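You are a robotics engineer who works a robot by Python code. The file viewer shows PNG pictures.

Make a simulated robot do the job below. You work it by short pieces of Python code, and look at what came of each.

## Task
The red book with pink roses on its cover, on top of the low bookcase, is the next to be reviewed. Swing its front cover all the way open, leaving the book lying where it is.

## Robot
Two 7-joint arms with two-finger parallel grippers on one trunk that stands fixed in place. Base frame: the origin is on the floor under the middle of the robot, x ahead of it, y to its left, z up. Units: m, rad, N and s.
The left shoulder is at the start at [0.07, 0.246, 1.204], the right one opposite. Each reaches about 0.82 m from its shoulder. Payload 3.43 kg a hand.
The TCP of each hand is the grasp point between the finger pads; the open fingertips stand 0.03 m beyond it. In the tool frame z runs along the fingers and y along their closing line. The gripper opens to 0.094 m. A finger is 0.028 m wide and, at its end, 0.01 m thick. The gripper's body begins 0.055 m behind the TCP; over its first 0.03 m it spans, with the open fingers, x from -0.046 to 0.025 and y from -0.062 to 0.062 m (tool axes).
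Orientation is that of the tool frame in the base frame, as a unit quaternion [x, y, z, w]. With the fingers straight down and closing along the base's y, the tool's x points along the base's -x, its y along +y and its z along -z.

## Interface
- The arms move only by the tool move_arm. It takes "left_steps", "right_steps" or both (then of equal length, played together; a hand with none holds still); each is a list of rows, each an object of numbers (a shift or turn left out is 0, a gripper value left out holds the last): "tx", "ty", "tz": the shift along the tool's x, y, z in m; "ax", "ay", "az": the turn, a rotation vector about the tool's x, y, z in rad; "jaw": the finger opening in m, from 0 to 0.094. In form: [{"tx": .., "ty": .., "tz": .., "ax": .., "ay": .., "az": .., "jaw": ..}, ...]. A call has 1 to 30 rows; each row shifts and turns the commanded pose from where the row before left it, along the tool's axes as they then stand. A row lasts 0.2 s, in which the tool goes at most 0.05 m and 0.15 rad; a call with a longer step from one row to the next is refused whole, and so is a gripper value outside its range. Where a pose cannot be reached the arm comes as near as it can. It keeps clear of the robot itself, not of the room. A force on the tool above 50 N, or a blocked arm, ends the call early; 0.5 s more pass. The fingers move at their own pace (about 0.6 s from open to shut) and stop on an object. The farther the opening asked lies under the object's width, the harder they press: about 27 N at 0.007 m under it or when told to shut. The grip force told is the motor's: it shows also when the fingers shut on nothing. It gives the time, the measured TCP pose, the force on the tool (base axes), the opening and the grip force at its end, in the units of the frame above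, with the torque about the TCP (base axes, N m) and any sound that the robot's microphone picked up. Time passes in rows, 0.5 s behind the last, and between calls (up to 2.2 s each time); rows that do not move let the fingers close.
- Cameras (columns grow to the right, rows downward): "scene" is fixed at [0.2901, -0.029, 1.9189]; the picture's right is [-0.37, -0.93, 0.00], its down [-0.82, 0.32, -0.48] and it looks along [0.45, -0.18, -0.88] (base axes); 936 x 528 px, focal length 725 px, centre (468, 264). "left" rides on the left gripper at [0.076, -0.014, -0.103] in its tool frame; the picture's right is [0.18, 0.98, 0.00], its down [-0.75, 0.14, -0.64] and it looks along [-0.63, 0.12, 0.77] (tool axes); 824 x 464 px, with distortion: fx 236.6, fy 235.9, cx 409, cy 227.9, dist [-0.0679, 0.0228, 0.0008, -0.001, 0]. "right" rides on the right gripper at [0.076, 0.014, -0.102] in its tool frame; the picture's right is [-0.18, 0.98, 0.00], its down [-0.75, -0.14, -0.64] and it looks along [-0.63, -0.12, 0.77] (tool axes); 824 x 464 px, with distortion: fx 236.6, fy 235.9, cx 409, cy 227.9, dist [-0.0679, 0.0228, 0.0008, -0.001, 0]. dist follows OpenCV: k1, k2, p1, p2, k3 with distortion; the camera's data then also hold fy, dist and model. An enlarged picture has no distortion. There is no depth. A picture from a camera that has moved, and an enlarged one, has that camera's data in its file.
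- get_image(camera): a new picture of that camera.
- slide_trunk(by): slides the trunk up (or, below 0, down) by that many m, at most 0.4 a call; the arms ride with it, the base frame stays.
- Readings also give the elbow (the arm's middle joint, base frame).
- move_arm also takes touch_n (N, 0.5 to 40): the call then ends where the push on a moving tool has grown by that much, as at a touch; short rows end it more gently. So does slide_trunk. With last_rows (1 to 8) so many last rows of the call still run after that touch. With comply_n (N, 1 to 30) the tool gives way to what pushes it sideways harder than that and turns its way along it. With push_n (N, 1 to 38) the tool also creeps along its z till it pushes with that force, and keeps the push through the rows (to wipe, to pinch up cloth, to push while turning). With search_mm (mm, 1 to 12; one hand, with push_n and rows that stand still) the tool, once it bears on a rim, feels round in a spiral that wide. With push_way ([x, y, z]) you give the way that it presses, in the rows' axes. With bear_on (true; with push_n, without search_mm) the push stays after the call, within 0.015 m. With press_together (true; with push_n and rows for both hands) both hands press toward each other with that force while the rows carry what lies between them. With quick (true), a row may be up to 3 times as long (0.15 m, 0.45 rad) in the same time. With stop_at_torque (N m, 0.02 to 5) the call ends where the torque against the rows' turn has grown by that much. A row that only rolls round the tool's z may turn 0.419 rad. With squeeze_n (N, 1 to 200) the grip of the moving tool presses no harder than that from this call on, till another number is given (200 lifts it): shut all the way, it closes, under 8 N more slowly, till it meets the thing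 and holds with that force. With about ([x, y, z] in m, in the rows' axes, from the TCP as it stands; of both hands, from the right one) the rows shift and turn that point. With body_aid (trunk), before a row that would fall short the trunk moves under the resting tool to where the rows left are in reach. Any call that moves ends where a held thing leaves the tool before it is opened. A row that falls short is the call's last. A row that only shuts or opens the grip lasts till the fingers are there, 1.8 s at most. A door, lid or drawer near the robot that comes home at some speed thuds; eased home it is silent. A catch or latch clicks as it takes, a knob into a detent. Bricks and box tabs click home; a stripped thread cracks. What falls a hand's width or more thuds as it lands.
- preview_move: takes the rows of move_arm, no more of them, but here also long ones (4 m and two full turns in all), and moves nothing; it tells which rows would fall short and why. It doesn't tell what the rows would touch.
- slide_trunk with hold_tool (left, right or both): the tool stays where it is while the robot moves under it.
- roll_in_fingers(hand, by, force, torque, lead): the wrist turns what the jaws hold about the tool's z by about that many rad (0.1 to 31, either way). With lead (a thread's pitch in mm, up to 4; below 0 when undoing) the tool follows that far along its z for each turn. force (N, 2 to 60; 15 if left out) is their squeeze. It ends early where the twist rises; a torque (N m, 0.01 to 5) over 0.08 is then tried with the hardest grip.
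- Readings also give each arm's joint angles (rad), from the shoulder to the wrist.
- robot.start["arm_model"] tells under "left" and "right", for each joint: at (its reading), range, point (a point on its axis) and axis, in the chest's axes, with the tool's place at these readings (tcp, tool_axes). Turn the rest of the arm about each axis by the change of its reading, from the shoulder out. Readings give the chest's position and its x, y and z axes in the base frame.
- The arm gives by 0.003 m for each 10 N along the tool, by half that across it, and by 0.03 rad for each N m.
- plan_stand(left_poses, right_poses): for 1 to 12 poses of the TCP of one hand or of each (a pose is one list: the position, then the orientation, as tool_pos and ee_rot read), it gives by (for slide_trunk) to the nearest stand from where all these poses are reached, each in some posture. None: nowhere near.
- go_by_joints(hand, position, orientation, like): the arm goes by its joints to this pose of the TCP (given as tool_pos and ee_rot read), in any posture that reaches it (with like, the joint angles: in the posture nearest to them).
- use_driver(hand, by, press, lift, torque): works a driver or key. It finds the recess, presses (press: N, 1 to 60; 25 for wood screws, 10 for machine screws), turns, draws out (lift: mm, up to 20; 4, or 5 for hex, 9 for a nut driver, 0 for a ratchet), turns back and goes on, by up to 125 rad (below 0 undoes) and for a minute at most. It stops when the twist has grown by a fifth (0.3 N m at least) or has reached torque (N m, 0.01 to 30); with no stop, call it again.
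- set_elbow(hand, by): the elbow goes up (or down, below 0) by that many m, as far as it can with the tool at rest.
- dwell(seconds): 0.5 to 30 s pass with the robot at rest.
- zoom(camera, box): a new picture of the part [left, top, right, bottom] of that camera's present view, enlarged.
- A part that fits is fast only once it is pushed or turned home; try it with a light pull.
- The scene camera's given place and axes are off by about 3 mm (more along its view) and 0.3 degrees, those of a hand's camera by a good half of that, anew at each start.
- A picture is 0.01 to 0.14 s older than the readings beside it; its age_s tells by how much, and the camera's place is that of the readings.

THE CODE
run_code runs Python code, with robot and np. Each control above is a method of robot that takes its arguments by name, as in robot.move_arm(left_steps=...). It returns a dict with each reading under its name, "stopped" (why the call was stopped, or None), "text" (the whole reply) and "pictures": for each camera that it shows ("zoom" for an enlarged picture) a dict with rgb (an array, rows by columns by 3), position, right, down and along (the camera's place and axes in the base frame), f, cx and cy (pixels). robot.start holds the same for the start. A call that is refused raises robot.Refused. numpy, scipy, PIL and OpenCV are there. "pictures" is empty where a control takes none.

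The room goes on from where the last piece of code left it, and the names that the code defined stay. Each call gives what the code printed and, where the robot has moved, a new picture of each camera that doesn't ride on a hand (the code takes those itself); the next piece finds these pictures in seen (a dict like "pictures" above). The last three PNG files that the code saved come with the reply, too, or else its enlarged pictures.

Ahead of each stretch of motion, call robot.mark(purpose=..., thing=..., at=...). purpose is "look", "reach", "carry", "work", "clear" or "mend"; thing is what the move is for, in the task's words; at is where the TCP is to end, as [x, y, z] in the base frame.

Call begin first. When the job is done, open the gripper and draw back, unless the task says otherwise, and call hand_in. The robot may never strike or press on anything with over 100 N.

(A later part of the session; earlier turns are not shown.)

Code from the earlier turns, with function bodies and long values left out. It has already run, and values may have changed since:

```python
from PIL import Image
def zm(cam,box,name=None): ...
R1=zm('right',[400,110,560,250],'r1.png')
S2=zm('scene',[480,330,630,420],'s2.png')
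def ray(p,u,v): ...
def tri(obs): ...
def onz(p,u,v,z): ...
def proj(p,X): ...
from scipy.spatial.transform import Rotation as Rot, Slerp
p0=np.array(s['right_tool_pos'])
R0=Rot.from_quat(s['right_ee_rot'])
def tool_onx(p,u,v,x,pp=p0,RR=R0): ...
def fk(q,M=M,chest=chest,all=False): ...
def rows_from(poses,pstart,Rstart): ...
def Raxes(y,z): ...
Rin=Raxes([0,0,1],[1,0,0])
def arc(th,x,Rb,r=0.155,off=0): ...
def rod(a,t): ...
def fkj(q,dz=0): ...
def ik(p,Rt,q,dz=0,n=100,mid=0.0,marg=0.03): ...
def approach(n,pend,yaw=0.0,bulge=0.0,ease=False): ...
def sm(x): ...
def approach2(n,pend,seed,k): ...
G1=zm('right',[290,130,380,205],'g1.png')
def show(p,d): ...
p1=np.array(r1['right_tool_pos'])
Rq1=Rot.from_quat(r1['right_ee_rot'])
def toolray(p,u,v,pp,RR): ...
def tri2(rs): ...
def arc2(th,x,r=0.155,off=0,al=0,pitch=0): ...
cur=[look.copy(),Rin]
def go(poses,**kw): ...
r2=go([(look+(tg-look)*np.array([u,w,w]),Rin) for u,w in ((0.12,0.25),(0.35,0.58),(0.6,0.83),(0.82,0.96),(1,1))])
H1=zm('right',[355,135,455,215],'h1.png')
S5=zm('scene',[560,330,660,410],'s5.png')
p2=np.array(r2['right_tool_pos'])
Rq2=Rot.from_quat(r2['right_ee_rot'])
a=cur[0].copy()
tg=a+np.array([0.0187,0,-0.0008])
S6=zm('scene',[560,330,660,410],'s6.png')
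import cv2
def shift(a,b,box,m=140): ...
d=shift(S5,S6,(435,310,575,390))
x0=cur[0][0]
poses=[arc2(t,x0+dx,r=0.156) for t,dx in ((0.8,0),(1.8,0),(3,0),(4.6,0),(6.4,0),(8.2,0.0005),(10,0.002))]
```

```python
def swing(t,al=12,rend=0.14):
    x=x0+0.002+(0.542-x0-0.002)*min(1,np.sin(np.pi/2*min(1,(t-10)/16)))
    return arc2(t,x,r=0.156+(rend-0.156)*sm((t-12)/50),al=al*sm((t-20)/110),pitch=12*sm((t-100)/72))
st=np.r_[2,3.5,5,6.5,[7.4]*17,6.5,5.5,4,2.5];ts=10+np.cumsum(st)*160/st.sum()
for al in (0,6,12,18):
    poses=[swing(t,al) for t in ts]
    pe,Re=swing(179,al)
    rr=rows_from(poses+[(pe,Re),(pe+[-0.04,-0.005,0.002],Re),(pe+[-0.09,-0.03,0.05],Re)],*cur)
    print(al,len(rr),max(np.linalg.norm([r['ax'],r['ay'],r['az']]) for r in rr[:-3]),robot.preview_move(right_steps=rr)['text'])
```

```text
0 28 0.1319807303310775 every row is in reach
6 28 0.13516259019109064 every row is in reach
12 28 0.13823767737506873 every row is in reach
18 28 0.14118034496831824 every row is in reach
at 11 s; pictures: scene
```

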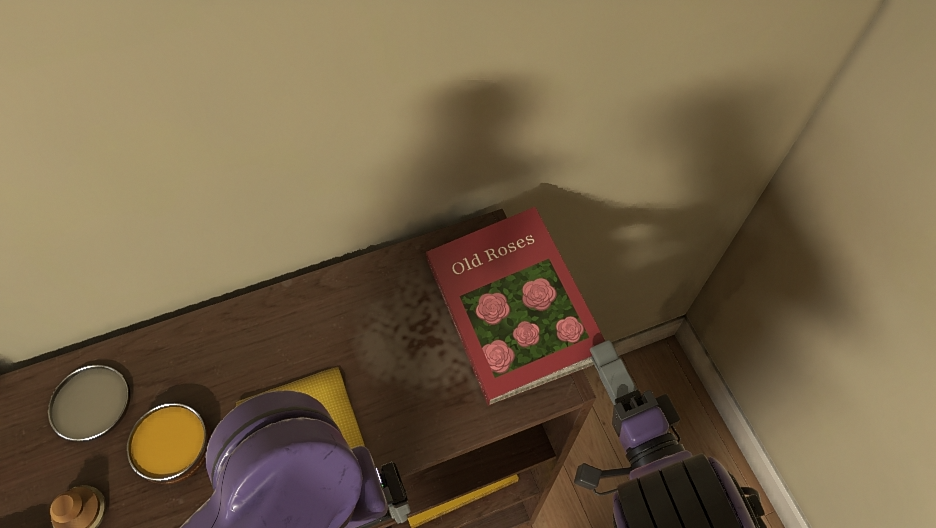

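```python
poses=[swing(t,12) for t in ts]
robot.mark(purpose='work',thing='front cover of the red book',at=poses[-1][0].tolist())
r5=go(poses)
K0=robot.get_image(camera='right')['pictures']['right'];Image.fromarray(K0['rgb']).save('k0.png')
K1=zm('right',[340,100,520,240],'k1.png')
K2=robot.get_image(camera='left')['pictures']['left'];Image.fromarray(K2['rgb']).save('k2.png')
```

```text
stopped None
time_s: 16.8
right_tool_pos: [0.5428, -0.0248, 1.0489]
right_ee_rot: [0.556, -0.524, 0.352, -0.54]
right_force: [-0.2, -0.2, -1.3]
right_torque: [0.0, 0.04, -0.02]
right_grip_width: 0.0123
right_finger_force: 0.0
right_joint angles: [2.363, -0.159, 0.489, 2.112, -0.134, 1.422, -2.101]
right_elbow: [0.2888, -0.1853, 1.3864]
right joints allow a turn about the tool's z of: [6.283, -0.175]
trunk travel left (down, up): [-0.784, 0.056]
chest position: [-0.0005, -0.0013, 1.2049]
at 17 s; pictures: scene, k0.png, k1.png, k2.png
```

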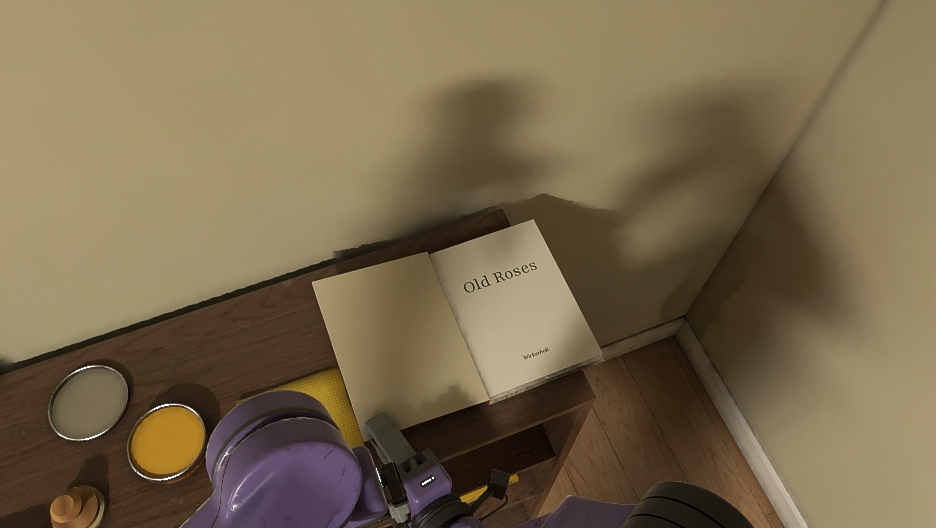

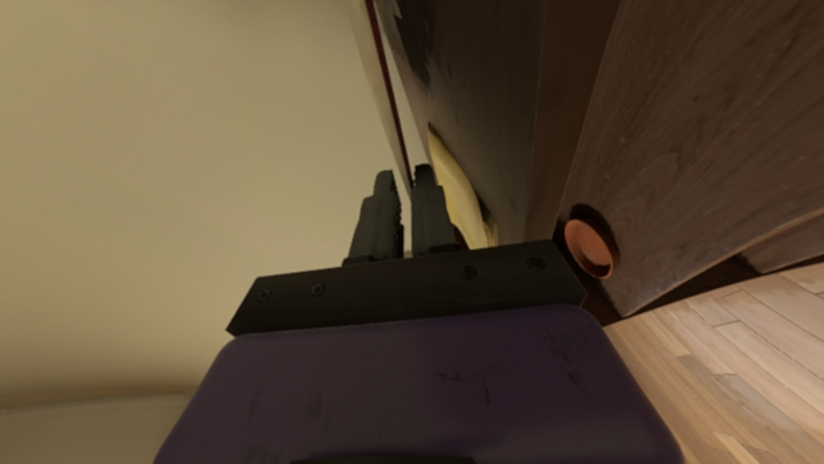

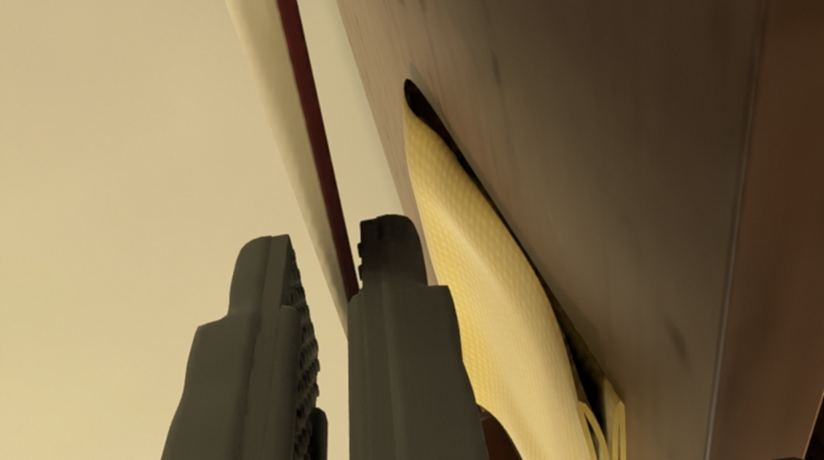

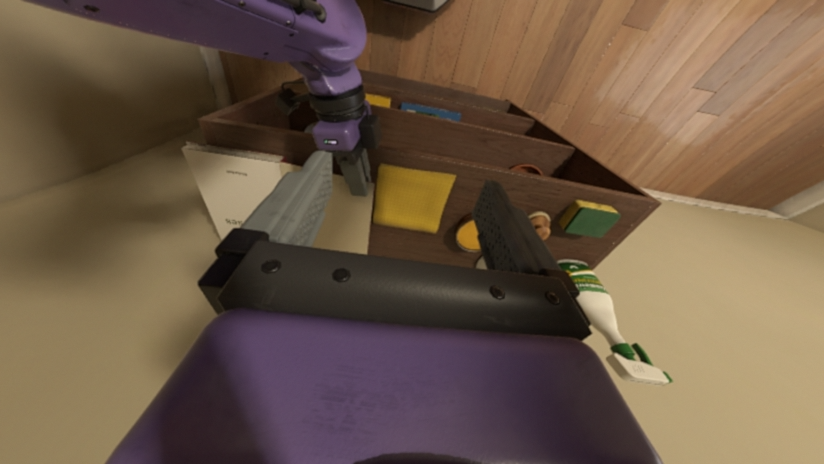

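```python
def onx(p,u,v,x):
    o,d=ray(p,u,v);return o+d*(x-o[0])/d[0]
p5=np.array(r5['right_tool_pos']);Rq5=Rot.from_quat(r5['right_ee_rot'])
print(cur[0],p5,Rq5.inv().apply(K1['position']-p5))
print('front edge',onx(K1,707,455,0.511),onx(K1,748,150,0.511))
print('cover edge',onx(K1,300,0,0.554),onx(K1,350,250,0.554))
print('cloth edge',onz(K1,625,402,0.999),onz(K1,412,80,0.999))
pe,Re=arc2(180,0.540,r=0.136,al=12,pitch=12);pe[2]=1.0235
for c in ([0.014,0.0165,0.028],[-0.014,0.0165,0.028],[0.014,0.021,0.003],[-0.014,0.021,0.003],[0.025,0.062,-0.055],[0.076,0.014,-0.102]): print(c,pe+Re.apply(c))
sl=Slerp([0,1],Rot.concatenate([cur[1],Re]))
low=[(cur[0]+(pe-cur[0])*u,sl(u)) for u in (0.2,0.45,0.68,0.85,0.95,1)]
out=[(pe+np.array(d),Re) for d in ([-0.004,-0.001,0],[-0.009,-0.002,0],[-0.014,-0.003,0],[-0.019,-0.004,0],[-0.026,-0.006,0.0005],[-0.038,-0.011,0.004],[-0.054,-0.02,0.012],[-0.068,-0.03,0.022],[-0.077,-0.037,0.029],[-0.08,-0.04,0.032])]
print(robot.preview_move(right_steps=rows_from(low+out,*cur))['text'])
```

```text
[ 0.542  -0.0271  1.046 ] [ 0.5428 -0.0248  1.0489] [ 0.0765  0.0144 -0.1041]
front edge [ 0.511  -0.0123  1.0008] [ 0.511  -0.0678  1.0005]
cover edge [ 0.554  -0.0798  1.0333] [ 0.554  -0.0409  1.0393]
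cloth edge [0.5421 0.0139 0.999 ] [0.6929 0.0162 0.999 ]
[0.014, 0.0165, 0.028] [ 0.5663 -0.0377  1.0015]
[-0.014, 0.0165, 0.028] [ 0.5605 -0.0103  1.0015]
[0.014, 0.021, 0.003] [ 0.5415 -0.043   1.0023]
[-0.014, 0.021, 0.003] [ 0.5357 -0.0156  1.0023]
[0.025, 0.062, -0.055] [ 0.48   -0.0673  0.9743]
[0.076, 0.014, -0.102] [ 0.4554 -0.1247  1.031 ]
every row is in reach
at 17 s; pictures: scene
```

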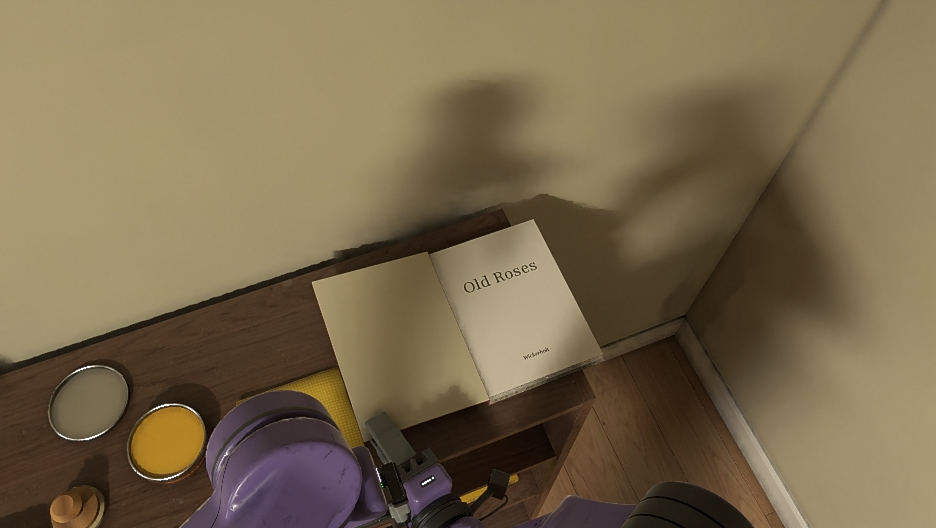

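```python
robot.mark(purpose='work',thing='front cover of the red book',at=pe.tolist())
r6=go(low)
N1=zm('right',[340,100,520,240],'n1.png')
if r6['stopped'] is None and np.linalg.norm(r6['right_force'])<3:
    out2=[(p,R_,(0.05 if i==7 else None)) for i,(p,R_) in enumerate(out)]
    robot.mark(purpose='clear',thing='front cover of the red book',at=out[-1][0].tolist())
    r7=go(out2)
    N2=robot.get_image(camera='right')['pictures']['right'];Image.fromarray(N2['rgb']).save('n2.png')
    S8=zm('scene',[290,195,650,455],'s8.png')
```

```text
stopped None
time_s: 18.4
right_tool_pos: [0.541, -0.0276, 1.0261]
right_ee_rot: [0.603, -0.491, 0.397, -0.487]
right_force: [-0.3, -0.4, 1.2]
right_torque: [-0.01, -0.04, -0.02]
right_grip_width: 0.0124
right_finger_force: 0.9
right_joint angles: [2.314, -0.188, 0.48, 2.084, -0.086, 1.415, -2.274]
right_elbow: [0.2942, -0.1794, 1.3775]
right joints allow a turn about the tool's z of: [6.283, -0.175]
trunk travel left (down, up): [-0.784, 0.056]
chest position: [-0.0006, -0.0013, 1.2054]
stopped None
time_s: 20.9
right_tool_pos: [0.4609, -0.0675, 1.0577]
right_ee_rot: [0.602, -0.49, 0.397, -0.489]
right_force: [0.3, 0.6, 0.1]
right_torque: [-0.01, 0.0, 0.01]
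right_grip_width: 0.0503
right_finger_force: 0.1
right_joint angles: [2.491, -0.093, 0.531, 2.442, -0.161, 1.618, -2.32]
right_elbow: [0.2661, -0.2083, 1.4157]
right joints allow a turn about the tool's z of: [6.283, -0.349]
trunk travel left (down, up): [-0.784, 0.056]
chest position: [-0.0009, -0.0012, 1.2047]
at 21 s; pictures: scene, n1.png, n2.png, s8.png
```

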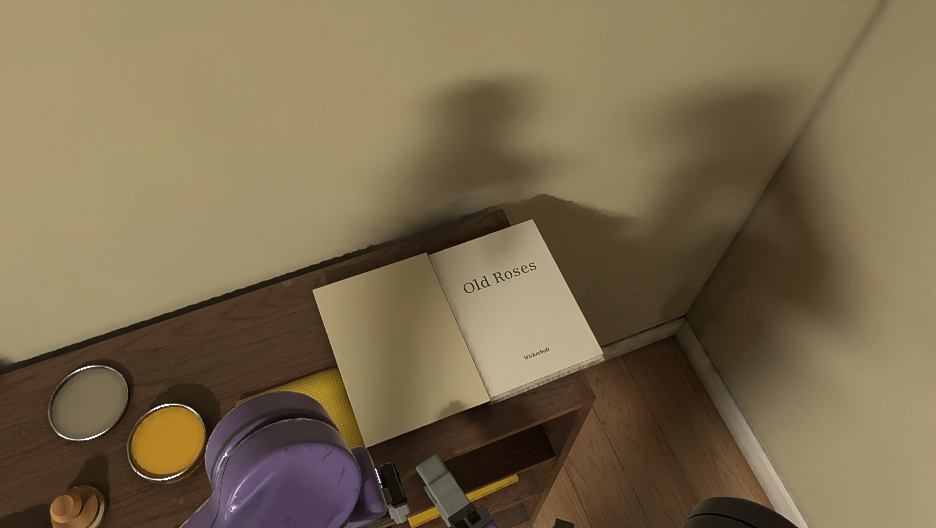

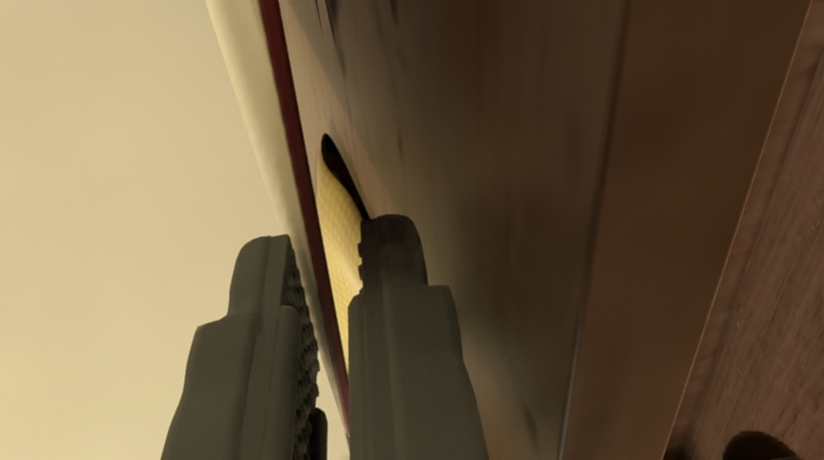

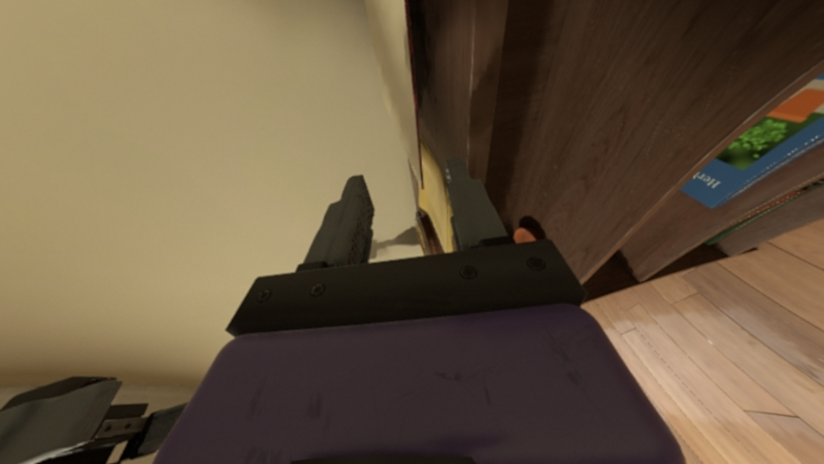

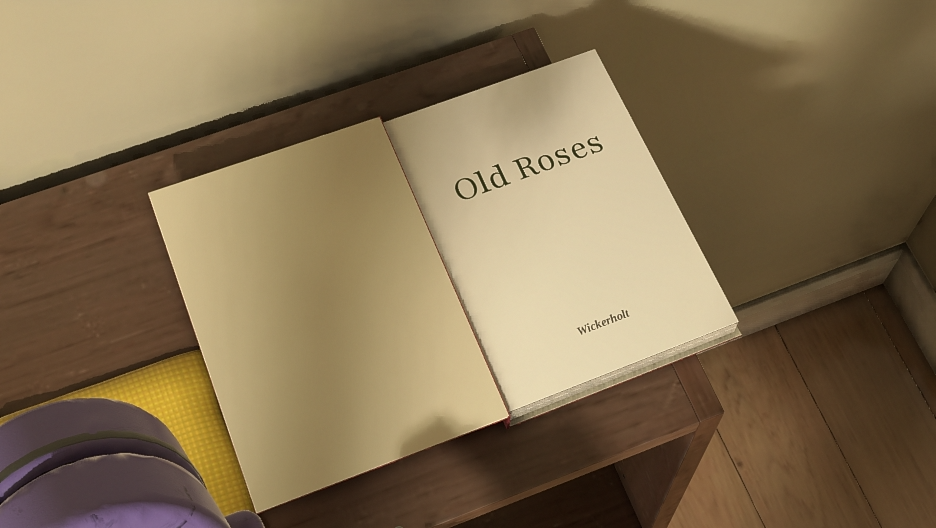

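```python
N3=zm('right',[340,60,520,220],'n3.png')
L3=zm('left',[170,100,470,270],'l3.png')
S9=zm('scene',[480,330,630,420],'s9.png')
for z in (1.0,1.01,1.02,1.025):
    X=onz(S8,258,513,z);print(z,X,proj(N3,X),proj(L3,X),onz(S8,148,193,z))
print('hinge',onz(S8,508,416,1.023),onz(S8,380,117,1.023))
print('back cover corner now',onz(S8,742,335,1.0),'before',onz(S2,758,183,1.0))
```

```text
1.0 [0.5605 0.0029 1.    ] [451.7302 343.7764] [572.742  212.4779] [0.8024 0.0064 1.    ]
1.01 [0.5575 0.0025 1.01  ] [429.2864 354.5784] [571.2149 215.3799] [0.7969 0.006  1.01  ]
1.02 [0.5546 0.0022 1.02  ] [406.3777 365.6043] [569.6181 218.4144] [0.7913 0.0056 1.02  ]
1.025 [0.5531 0.002  1.025 ] [394.7444 371.2034] [568.7921 219.9842] [0.7885 0.0054 1.025 ]
hinge [ 0.5545 -0.1629  1.023 ] [ 0.7878 -0.1618  1.023 ]
back cover corner now [ 0.5558 -0.332   1.    ] before [ 0.5545 -0.3306  1.    ]
at 21 s; pictures: n3.png, l3.png, s9.png
```

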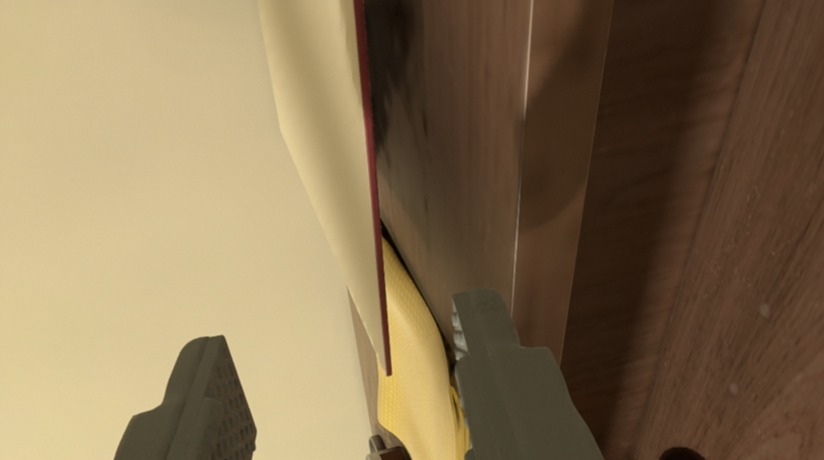

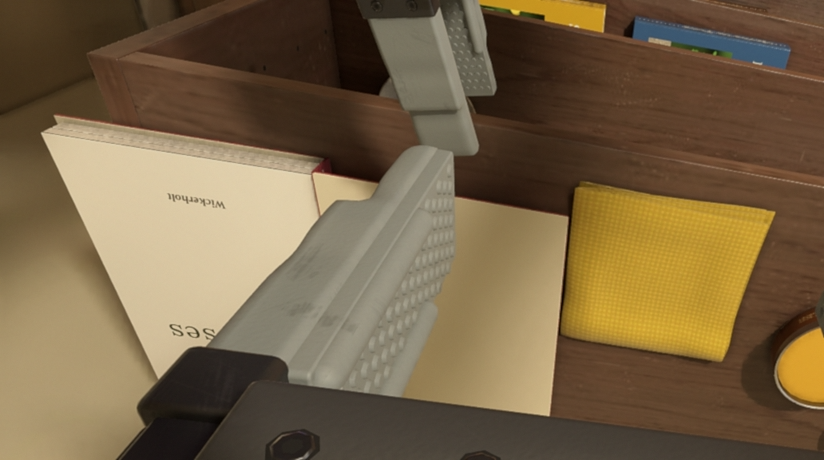

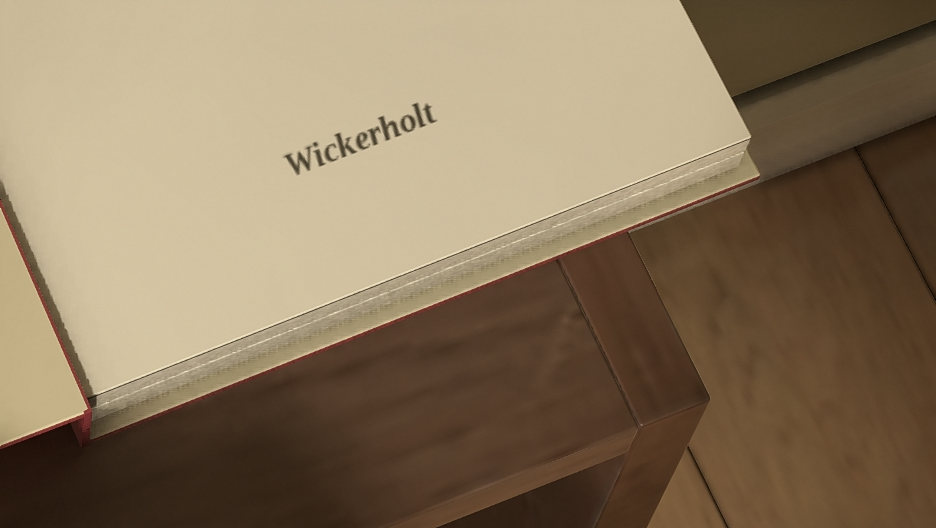

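Request:
hand_in()

```text
Handed in.
```

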